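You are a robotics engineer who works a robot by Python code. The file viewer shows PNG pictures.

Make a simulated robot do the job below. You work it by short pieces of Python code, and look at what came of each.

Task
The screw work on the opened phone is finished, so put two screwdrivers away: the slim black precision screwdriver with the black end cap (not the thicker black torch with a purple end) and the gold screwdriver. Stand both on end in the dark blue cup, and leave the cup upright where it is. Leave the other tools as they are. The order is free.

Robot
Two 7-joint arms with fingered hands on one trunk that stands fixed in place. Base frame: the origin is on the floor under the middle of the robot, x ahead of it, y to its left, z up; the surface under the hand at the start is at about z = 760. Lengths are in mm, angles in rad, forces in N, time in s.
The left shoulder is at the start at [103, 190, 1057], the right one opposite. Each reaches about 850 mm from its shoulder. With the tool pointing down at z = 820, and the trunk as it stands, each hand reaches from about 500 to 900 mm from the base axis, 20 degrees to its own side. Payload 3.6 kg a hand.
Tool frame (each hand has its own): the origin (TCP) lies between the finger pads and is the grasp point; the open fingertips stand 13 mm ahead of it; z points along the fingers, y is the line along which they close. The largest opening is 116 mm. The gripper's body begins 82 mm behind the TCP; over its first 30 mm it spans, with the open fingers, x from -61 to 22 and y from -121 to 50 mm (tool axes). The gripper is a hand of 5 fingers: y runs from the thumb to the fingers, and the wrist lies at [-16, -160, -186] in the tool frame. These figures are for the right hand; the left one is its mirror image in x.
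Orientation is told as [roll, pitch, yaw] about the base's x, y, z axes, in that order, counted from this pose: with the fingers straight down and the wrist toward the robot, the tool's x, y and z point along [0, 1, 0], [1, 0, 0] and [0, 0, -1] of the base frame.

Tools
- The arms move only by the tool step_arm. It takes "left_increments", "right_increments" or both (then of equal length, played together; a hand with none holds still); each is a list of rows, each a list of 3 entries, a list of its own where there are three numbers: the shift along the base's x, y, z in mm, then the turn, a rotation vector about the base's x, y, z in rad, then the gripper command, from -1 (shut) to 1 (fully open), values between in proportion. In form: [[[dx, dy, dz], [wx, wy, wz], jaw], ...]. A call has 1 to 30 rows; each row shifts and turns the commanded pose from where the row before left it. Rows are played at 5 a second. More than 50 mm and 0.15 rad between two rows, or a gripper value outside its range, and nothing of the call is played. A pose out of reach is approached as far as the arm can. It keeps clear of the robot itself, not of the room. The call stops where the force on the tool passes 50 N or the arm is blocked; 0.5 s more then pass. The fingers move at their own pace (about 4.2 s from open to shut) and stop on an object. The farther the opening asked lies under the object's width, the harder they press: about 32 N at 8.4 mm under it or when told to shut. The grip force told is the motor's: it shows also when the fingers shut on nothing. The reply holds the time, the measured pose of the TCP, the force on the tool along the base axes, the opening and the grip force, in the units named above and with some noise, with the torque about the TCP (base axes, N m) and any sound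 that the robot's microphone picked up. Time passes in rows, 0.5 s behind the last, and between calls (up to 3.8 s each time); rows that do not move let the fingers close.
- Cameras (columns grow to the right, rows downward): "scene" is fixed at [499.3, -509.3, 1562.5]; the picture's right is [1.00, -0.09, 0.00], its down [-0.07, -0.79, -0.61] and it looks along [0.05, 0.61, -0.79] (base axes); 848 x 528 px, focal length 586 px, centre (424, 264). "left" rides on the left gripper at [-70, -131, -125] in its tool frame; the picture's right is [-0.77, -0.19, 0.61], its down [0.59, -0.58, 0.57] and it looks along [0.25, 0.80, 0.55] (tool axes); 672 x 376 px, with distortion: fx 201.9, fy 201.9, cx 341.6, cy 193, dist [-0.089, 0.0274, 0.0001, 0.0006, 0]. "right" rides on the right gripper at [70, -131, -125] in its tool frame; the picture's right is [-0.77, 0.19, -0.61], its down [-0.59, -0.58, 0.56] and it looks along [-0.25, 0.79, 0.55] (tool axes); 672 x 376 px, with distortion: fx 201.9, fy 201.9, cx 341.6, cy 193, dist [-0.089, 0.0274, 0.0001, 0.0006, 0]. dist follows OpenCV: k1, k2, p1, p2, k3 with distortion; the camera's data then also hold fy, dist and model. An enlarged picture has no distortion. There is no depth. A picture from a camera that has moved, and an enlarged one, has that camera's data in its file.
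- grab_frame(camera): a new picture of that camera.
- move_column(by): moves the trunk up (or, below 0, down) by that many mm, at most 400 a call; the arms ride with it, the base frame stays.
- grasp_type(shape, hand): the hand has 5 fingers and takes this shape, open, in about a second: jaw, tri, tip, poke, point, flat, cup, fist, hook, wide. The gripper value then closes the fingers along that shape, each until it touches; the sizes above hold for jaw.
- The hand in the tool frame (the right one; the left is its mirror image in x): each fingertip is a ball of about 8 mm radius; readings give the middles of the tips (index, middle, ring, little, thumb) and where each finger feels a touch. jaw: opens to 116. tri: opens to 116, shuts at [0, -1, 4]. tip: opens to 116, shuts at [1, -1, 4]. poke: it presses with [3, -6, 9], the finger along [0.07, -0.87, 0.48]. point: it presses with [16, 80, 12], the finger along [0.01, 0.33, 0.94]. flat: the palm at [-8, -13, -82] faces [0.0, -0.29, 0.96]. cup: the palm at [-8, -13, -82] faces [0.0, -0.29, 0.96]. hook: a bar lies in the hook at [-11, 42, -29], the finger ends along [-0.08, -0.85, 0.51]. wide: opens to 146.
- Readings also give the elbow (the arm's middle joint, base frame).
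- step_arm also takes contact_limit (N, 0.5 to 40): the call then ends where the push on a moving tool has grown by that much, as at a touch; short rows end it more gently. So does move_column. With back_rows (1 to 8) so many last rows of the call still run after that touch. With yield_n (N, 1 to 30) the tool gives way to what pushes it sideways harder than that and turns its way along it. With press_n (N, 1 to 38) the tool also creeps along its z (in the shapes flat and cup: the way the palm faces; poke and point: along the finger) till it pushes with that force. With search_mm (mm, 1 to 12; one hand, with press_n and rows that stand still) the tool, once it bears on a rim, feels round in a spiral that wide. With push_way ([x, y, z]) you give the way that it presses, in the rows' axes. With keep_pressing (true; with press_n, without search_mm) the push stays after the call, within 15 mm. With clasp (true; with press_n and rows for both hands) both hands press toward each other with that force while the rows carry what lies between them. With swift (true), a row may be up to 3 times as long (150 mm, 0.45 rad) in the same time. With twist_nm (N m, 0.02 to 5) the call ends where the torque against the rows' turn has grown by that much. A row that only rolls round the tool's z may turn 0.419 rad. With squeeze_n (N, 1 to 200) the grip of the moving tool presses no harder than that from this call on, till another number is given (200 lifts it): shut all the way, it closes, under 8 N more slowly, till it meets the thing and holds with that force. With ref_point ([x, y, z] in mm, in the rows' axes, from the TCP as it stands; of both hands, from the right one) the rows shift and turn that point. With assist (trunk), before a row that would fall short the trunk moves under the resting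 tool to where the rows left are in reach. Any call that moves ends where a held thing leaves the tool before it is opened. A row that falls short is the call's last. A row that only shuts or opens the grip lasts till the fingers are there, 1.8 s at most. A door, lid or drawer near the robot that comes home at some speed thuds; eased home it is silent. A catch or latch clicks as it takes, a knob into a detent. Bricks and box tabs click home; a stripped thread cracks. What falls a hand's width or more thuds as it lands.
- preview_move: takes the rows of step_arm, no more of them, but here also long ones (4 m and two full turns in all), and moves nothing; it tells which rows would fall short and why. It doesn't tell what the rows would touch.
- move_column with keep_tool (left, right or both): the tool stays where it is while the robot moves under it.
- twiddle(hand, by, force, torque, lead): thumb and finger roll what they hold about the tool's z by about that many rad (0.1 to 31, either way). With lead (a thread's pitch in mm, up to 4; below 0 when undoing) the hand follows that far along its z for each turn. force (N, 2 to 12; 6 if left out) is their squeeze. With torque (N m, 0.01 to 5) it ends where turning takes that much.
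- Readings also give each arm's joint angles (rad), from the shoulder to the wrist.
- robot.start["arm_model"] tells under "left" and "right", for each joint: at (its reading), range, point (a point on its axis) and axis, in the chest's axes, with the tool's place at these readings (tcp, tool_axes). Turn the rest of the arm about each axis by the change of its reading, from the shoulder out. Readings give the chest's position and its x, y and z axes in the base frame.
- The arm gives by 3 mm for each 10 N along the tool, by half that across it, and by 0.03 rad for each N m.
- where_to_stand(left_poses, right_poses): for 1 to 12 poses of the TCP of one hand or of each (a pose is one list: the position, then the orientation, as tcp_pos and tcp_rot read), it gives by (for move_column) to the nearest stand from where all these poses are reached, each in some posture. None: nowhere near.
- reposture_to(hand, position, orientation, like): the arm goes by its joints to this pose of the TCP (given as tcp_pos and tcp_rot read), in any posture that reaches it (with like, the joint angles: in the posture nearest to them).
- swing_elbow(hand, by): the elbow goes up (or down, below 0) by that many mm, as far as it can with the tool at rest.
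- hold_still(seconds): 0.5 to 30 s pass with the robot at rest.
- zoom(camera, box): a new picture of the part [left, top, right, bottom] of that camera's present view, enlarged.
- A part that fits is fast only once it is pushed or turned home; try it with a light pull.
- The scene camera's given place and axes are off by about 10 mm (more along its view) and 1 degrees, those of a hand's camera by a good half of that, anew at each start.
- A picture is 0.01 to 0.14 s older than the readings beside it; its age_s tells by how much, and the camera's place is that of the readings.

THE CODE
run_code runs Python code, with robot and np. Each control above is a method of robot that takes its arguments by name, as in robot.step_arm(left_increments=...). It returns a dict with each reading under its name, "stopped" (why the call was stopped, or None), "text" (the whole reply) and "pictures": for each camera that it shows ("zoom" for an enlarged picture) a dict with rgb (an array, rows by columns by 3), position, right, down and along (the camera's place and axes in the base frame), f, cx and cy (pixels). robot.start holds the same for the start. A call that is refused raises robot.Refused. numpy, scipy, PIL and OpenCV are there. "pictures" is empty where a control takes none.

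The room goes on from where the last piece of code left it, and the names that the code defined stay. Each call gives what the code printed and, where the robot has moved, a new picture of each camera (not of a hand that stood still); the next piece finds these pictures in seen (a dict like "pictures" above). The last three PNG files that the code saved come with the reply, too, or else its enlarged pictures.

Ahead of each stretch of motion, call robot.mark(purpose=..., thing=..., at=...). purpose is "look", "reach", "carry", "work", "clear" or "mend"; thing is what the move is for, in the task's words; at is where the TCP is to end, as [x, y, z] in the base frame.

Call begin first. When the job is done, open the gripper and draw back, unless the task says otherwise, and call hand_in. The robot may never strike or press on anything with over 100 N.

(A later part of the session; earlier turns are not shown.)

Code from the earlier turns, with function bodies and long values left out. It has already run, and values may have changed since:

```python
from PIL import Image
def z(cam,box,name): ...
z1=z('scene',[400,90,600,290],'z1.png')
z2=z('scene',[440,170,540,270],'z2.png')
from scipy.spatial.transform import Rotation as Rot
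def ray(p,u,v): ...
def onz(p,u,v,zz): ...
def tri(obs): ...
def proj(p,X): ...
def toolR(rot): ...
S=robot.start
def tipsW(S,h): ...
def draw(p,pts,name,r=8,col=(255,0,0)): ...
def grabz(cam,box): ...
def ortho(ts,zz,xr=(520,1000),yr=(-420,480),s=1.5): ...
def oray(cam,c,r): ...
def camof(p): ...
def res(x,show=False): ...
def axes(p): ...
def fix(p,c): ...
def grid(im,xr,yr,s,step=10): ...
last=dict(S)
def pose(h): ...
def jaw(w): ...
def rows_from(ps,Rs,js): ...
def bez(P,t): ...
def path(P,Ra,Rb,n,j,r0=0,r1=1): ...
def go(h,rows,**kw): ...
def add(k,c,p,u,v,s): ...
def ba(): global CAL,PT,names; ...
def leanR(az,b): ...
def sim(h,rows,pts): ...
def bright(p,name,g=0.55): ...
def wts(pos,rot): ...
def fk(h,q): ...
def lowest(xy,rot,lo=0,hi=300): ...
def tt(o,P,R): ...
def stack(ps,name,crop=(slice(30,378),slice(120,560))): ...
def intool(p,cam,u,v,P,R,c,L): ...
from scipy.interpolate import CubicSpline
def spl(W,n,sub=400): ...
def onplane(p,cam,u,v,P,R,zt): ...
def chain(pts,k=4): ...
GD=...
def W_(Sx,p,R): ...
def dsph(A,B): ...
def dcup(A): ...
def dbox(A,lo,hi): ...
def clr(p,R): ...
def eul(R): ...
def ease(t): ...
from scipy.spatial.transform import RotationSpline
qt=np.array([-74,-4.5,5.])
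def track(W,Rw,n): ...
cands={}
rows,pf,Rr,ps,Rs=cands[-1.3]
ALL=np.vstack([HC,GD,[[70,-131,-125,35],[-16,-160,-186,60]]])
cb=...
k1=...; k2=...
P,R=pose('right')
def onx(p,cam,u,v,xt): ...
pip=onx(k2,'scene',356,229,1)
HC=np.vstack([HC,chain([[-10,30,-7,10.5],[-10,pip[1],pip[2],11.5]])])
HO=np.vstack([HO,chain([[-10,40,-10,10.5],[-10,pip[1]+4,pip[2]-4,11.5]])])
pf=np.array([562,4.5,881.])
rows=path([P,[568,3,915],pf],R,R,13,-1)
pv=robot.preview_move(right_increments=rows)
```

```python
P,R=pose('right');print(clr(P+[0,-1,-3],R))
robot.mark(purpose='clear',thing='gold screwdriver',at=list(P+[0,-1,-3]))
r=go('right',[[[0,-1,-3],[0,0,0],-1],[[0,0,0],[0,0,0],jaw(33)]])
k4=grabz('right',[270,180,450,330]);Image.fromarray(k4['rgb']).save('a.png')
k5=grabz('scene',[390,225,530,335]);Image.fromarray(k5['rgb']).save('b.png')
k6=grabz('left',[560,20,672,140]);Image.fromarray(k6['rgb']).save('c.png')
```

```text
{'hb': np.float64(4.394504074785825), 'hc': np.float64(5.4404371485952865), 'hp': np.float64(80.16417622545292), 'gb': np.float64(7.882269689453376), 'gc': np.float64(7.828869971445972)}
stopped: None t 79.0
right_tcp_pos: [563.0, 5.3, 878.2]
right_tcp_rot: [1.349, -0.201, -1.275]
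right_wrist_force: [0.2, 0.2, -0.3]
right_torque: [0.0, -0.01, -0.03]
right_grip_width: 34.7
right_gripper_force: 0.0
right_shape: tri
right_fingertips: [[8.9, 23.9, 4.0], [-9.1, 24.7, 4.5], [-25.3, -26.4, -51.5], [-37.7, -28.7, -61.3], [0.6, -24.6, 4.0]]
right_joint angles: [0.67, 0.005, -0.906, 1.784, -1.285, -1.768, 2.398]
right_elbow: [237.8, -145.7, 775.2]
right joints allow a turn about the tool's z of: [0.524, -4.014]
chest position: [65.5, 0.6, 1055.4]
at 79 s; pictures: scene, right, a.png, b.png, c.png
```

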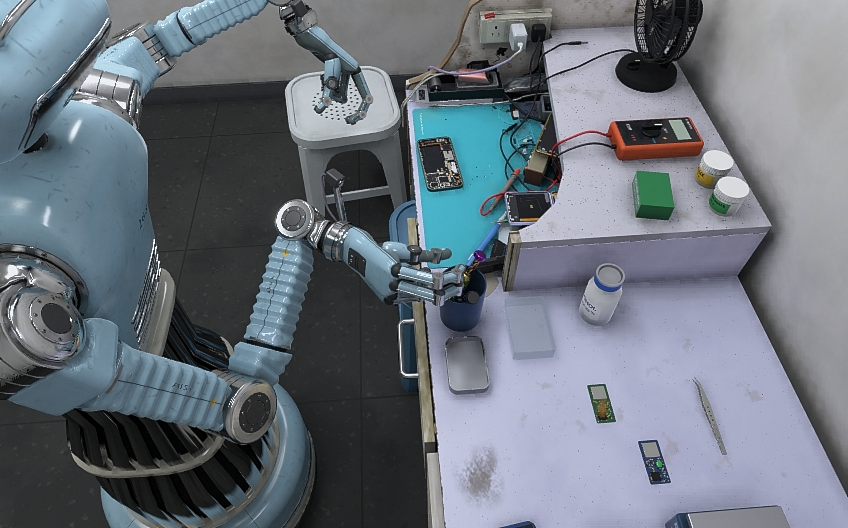

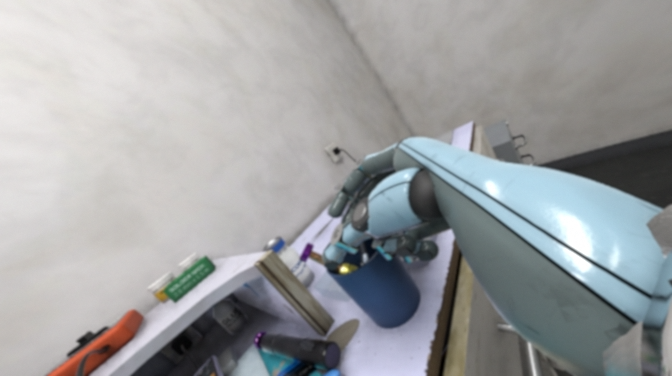

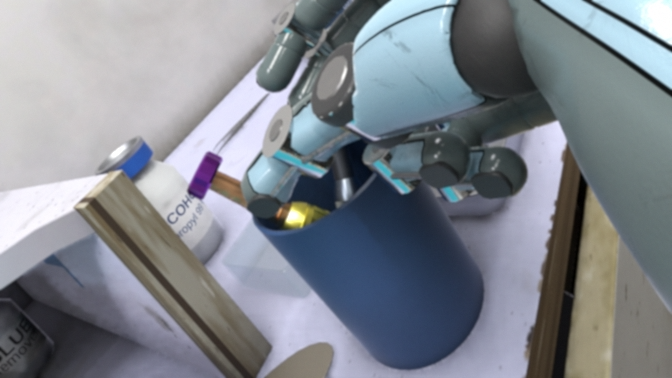

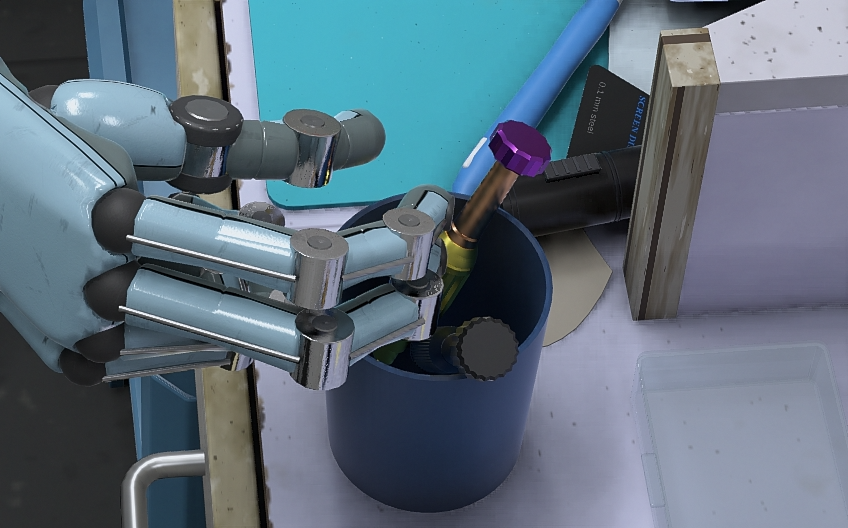

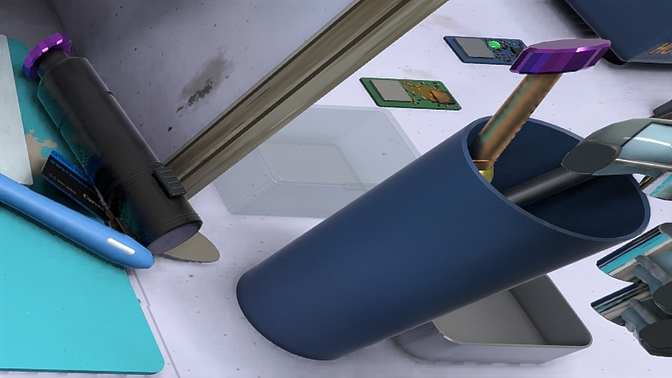

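```python
P,R=pose('right');E=np.array([540,-240,1000.])
rows=path([P,P+[-15,15,85],[550,-60,1005],E],R,toolR([1.1,-0.05,-0.8]),18,jaw(33),0.25,1)
for i,r_ in enumerate(rows):
    if i>=5: r_[2]=1.0
pv=robot.preview_move(right_increments=rows);print(pv['text'])
p_,R_=P.copy(),R.copy()
for d_,w_,j_ in rows[:10]:
    p_=p_+d_;R_=Rot.from_rotvec(w_).as_matrix()@R_;c_=clr(p_,R_);print(np.round(p_),round(c_['hb'],1),round(c_['hc'],1),j_)
if pv['text'].startswith('every row'):
    robot.mark(purpose='clear',thing='gold screwdriver',at=list(E))
    r=go('right',rows)
    k7=grabz('scene',[400,235,530,335]);Image.fromarray(k7['rgb']).save('a.png')
    k8=grabz('left',[560,20,672,140]);Image.fromarray(k8['rgb']).save('b.png')
    k9=grabz('scene',[400,90,600,290]);Image.fromarray(np.vstack([k9['rgb'],np.clip(np.abs(k9['rgb'].astype(int)-z1['rgb'])*3,0,255).astype(np.uint8)])).save('c.png')
```

```text
right hand would fall short: row 13, 14, 15, 16, 17, 18 (row 13: joint 4 at its end (1 is at the shoulder); short by 26.0 mm and 0.052 rad; the last pose is in reach with the trunk moved by 50.0 mm; with assist the robot looks for a place from which the rows are in reach)
right fingertips at the last pose, as now bent (base frame): [[562.0, -253.0, 1007.0], [558.0, -260.0, 991.0], [481.0, -262.0, 1000.0], [469.0, -270.0, 993.0], [525.0, -221.0, 997.0]]
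[562.   6. 883.] 7.8 9.3 -0.43103448275862066
[561.   7. 891.] 14.4 15.2 -0.43103448275862066
[559.   7. 902.] 23.2 22.7 -0.43103448275862066
[557.   6. 914.] 33.1 32.8 -0.43103448275862066
[556.   2. 926.] 43.3 44.7 -0.43103448275862066
[554.  -4. 939.] 53.1 57.7 1.0
[552. -14. 951.] 63.0 71.4 1.0
[551. -27. 963.] 73.1 85.5 1.0
[550. -44. 973.] 82.6 100.5 1.0
[548. -65. 981.] 93.7 116.8 1.0
at 79 s; pictures: scene
```

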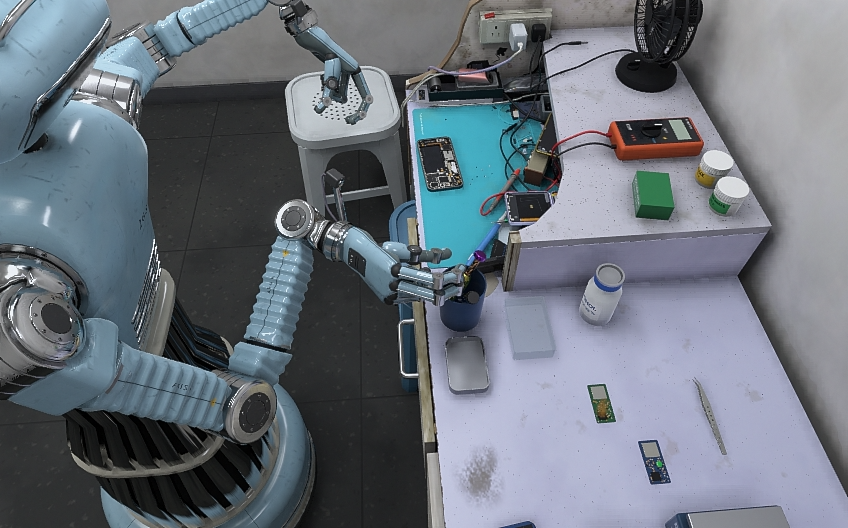

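```python
E=np.array([600,-230,975.])
rows=path([P,P+[-15,15,85],[600,-50,990],E],R,toolR([1.15,-0.05,-0.8]),18,jaw(33),0.25,1)
for i,r_ in enumerate(rows):
    if i>=5: r_[2]=1.0
pv=robot.preview_move(right_increments=rows);print(pv['text'])
if pv['text'].startswith('every row'):
    robot.mark(purpose='clear',thing='gold screwdriver',at=list(E))
    r=go('right',rows)
    k7=grabz('scene',[400,235,530,335]);Image.fromarray(k7['rgb']).save('a.png')
    k8=grabz('left',[560,20,672,140]);Image.fromarray(k8['rgb']).save('b.png')
    k9=grabz('scene',[400,90,600,290]);Image.fromarray(np.vstack([k9['rgb'],np.clip(np.abs(k9['rgb'].astype(int)-z1['rgb'])*3,0,255).astype(np.uint8)])).save('c.png')
```

```text
every row is in reach
right fingertips at the last pose, as now bent (base frame): [[622.0, -244.0, 983.0], [619.0, -249.0, 966.0], [541.0, -253.0, 972.0], [529.0, -260.0, 965.0], [586.0, -211.0, 972.0]]
stopped: None t 83.1
right_tcp_pos: [597.5, -232.7, 973.3]
right_tcp_rot: [1.148, -0.051, -0.797]
right_wrist_force: [-0.2, 0.0, -0.1]
right_torque: [0.0, 0.0, 0.0]
right_grip_width: 115.8
right_gripper_force: 0.0
right_shape: tri
right_fingertips: [[9.0, 65.3, 3.9], [-9.0, 65.9, 4.8], [-25.3, -26.4, -51.5], [-36.5, -28.9, -60.5], [0.3, -66.2, 4.0]]
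right_joint angles: [0.478, 0.586, 0.098, 2.414, 0.129, -1.393, 1.716]
right_elbow: [208.9, -353.5, 808.3]
right joints allow a turn about the tool's z of: [0.524, -6.109]
chest position: [65.6, 0.4, 1055.3]
at 83 s; pictures: scene, right, a.png, b.png, c.png
```

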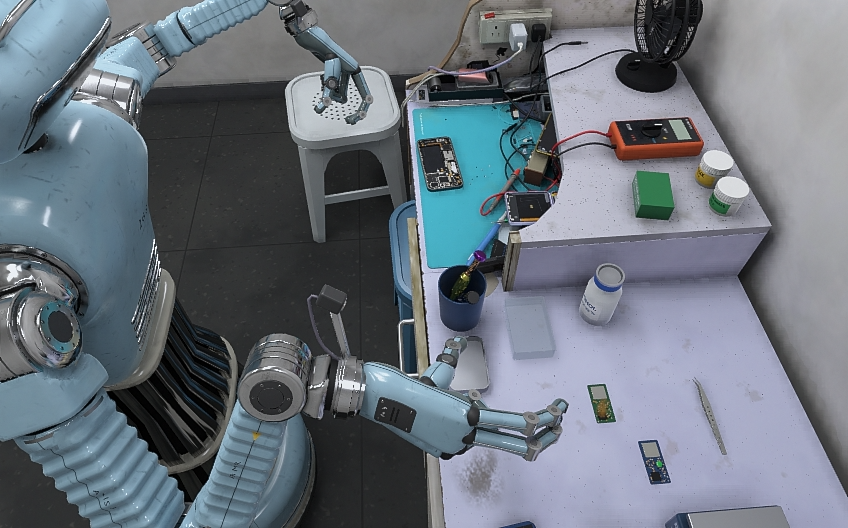

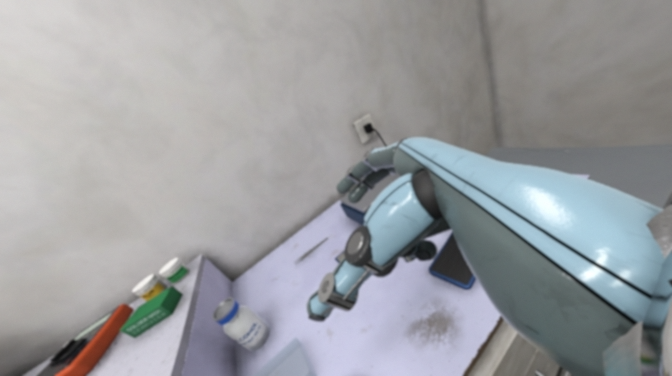

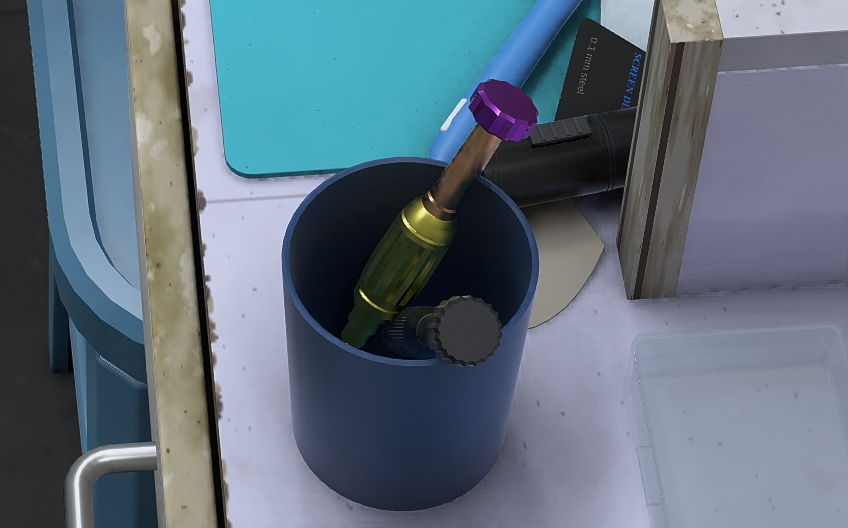

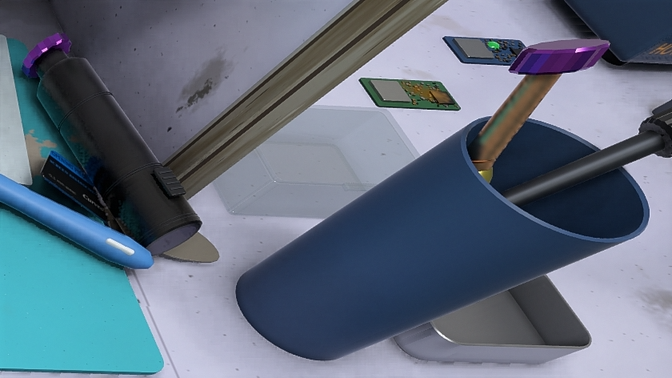

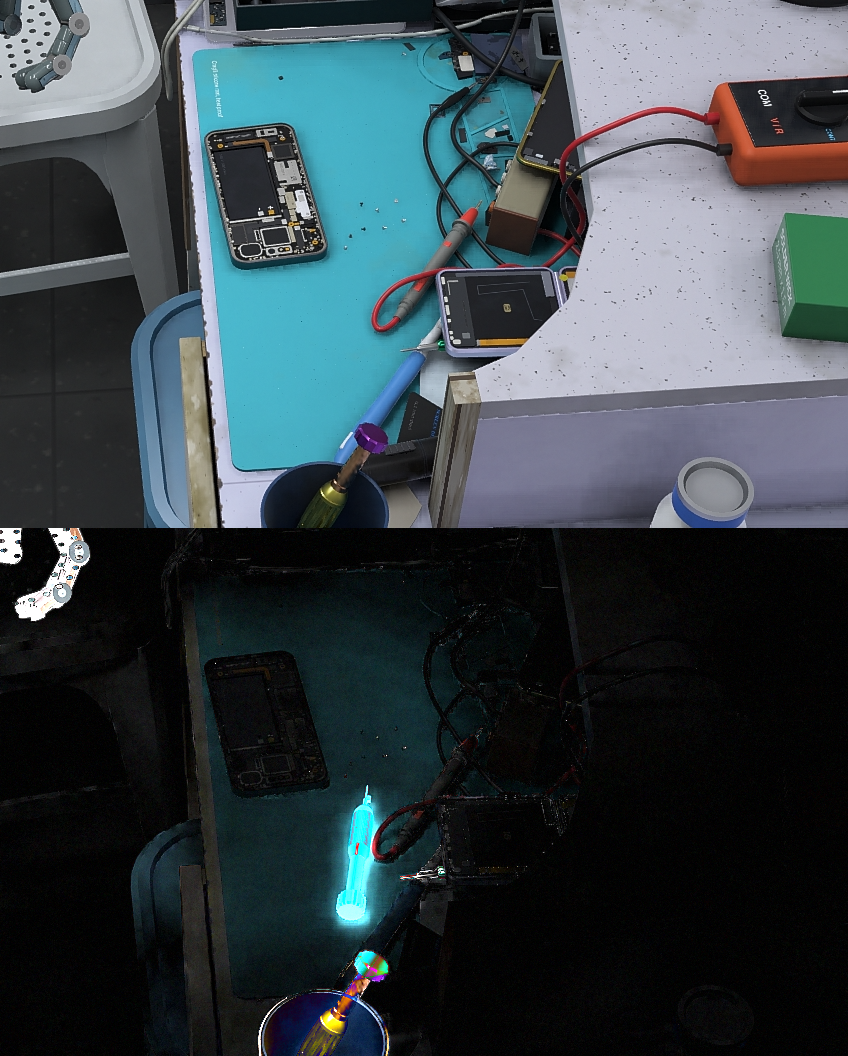

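```python
gc_,e1_=tri([(fix(k7,'scene'),503,111),(fix(k8,'left'),560,57)]);gn_,e2_=tri([(fix(k7,'scene'),437,209),(fix(k8,'left'),477,168)])
d_=(gn_-gc_)/np.linalg.norm(gn_-gc_);print('gold cap',gc_,e1_,e2_,'tip',gc_+125.7*d_,'lean',np.degrees(np.arccos(-d_[2])))
print('cup now',onz(fix(k7,'scene'),411,261,847.4),'start',PT['cup'])
k10=grabz('scene',[440,170,540,270])
cr=(slice(230,320),slice(400,560))
Image.fromarray(np.hstack([z2['rgb'][cr],k10['rgb'][cr]])).resize((1280,360),Image.LANCZOS).save('a.png')
fr=robot.grab_frame(camera='scene')['pictures']['scene']['rgb']
Image.fromarray(np.clip(np.abs(fr.astype(int)-S['pictures']['scene']['rgb'])*3,0,255).astype(np.uint8)).save('b.png')
```

```text
gold cap [609.262  21.922 873.459] [1.3, 1.3] [1.1, 1.1] tip [549.021  -8.804 767.5  ] lean 32.54655097408356
cup now [579.155 -10.792 847.4  ] start [577.596 -10.95  847.419]
at 83 s; pictures: a.png, b.png
```

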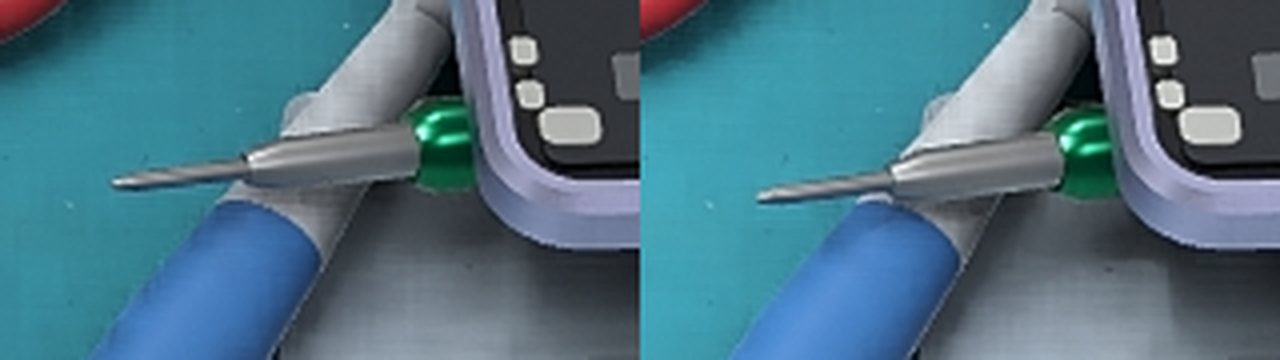

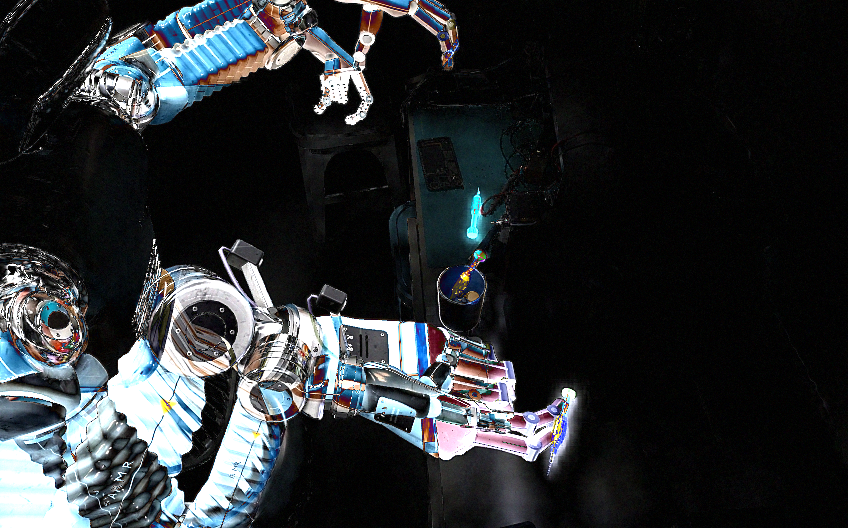

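Request:
hand_in()

```text
Handed in.
```

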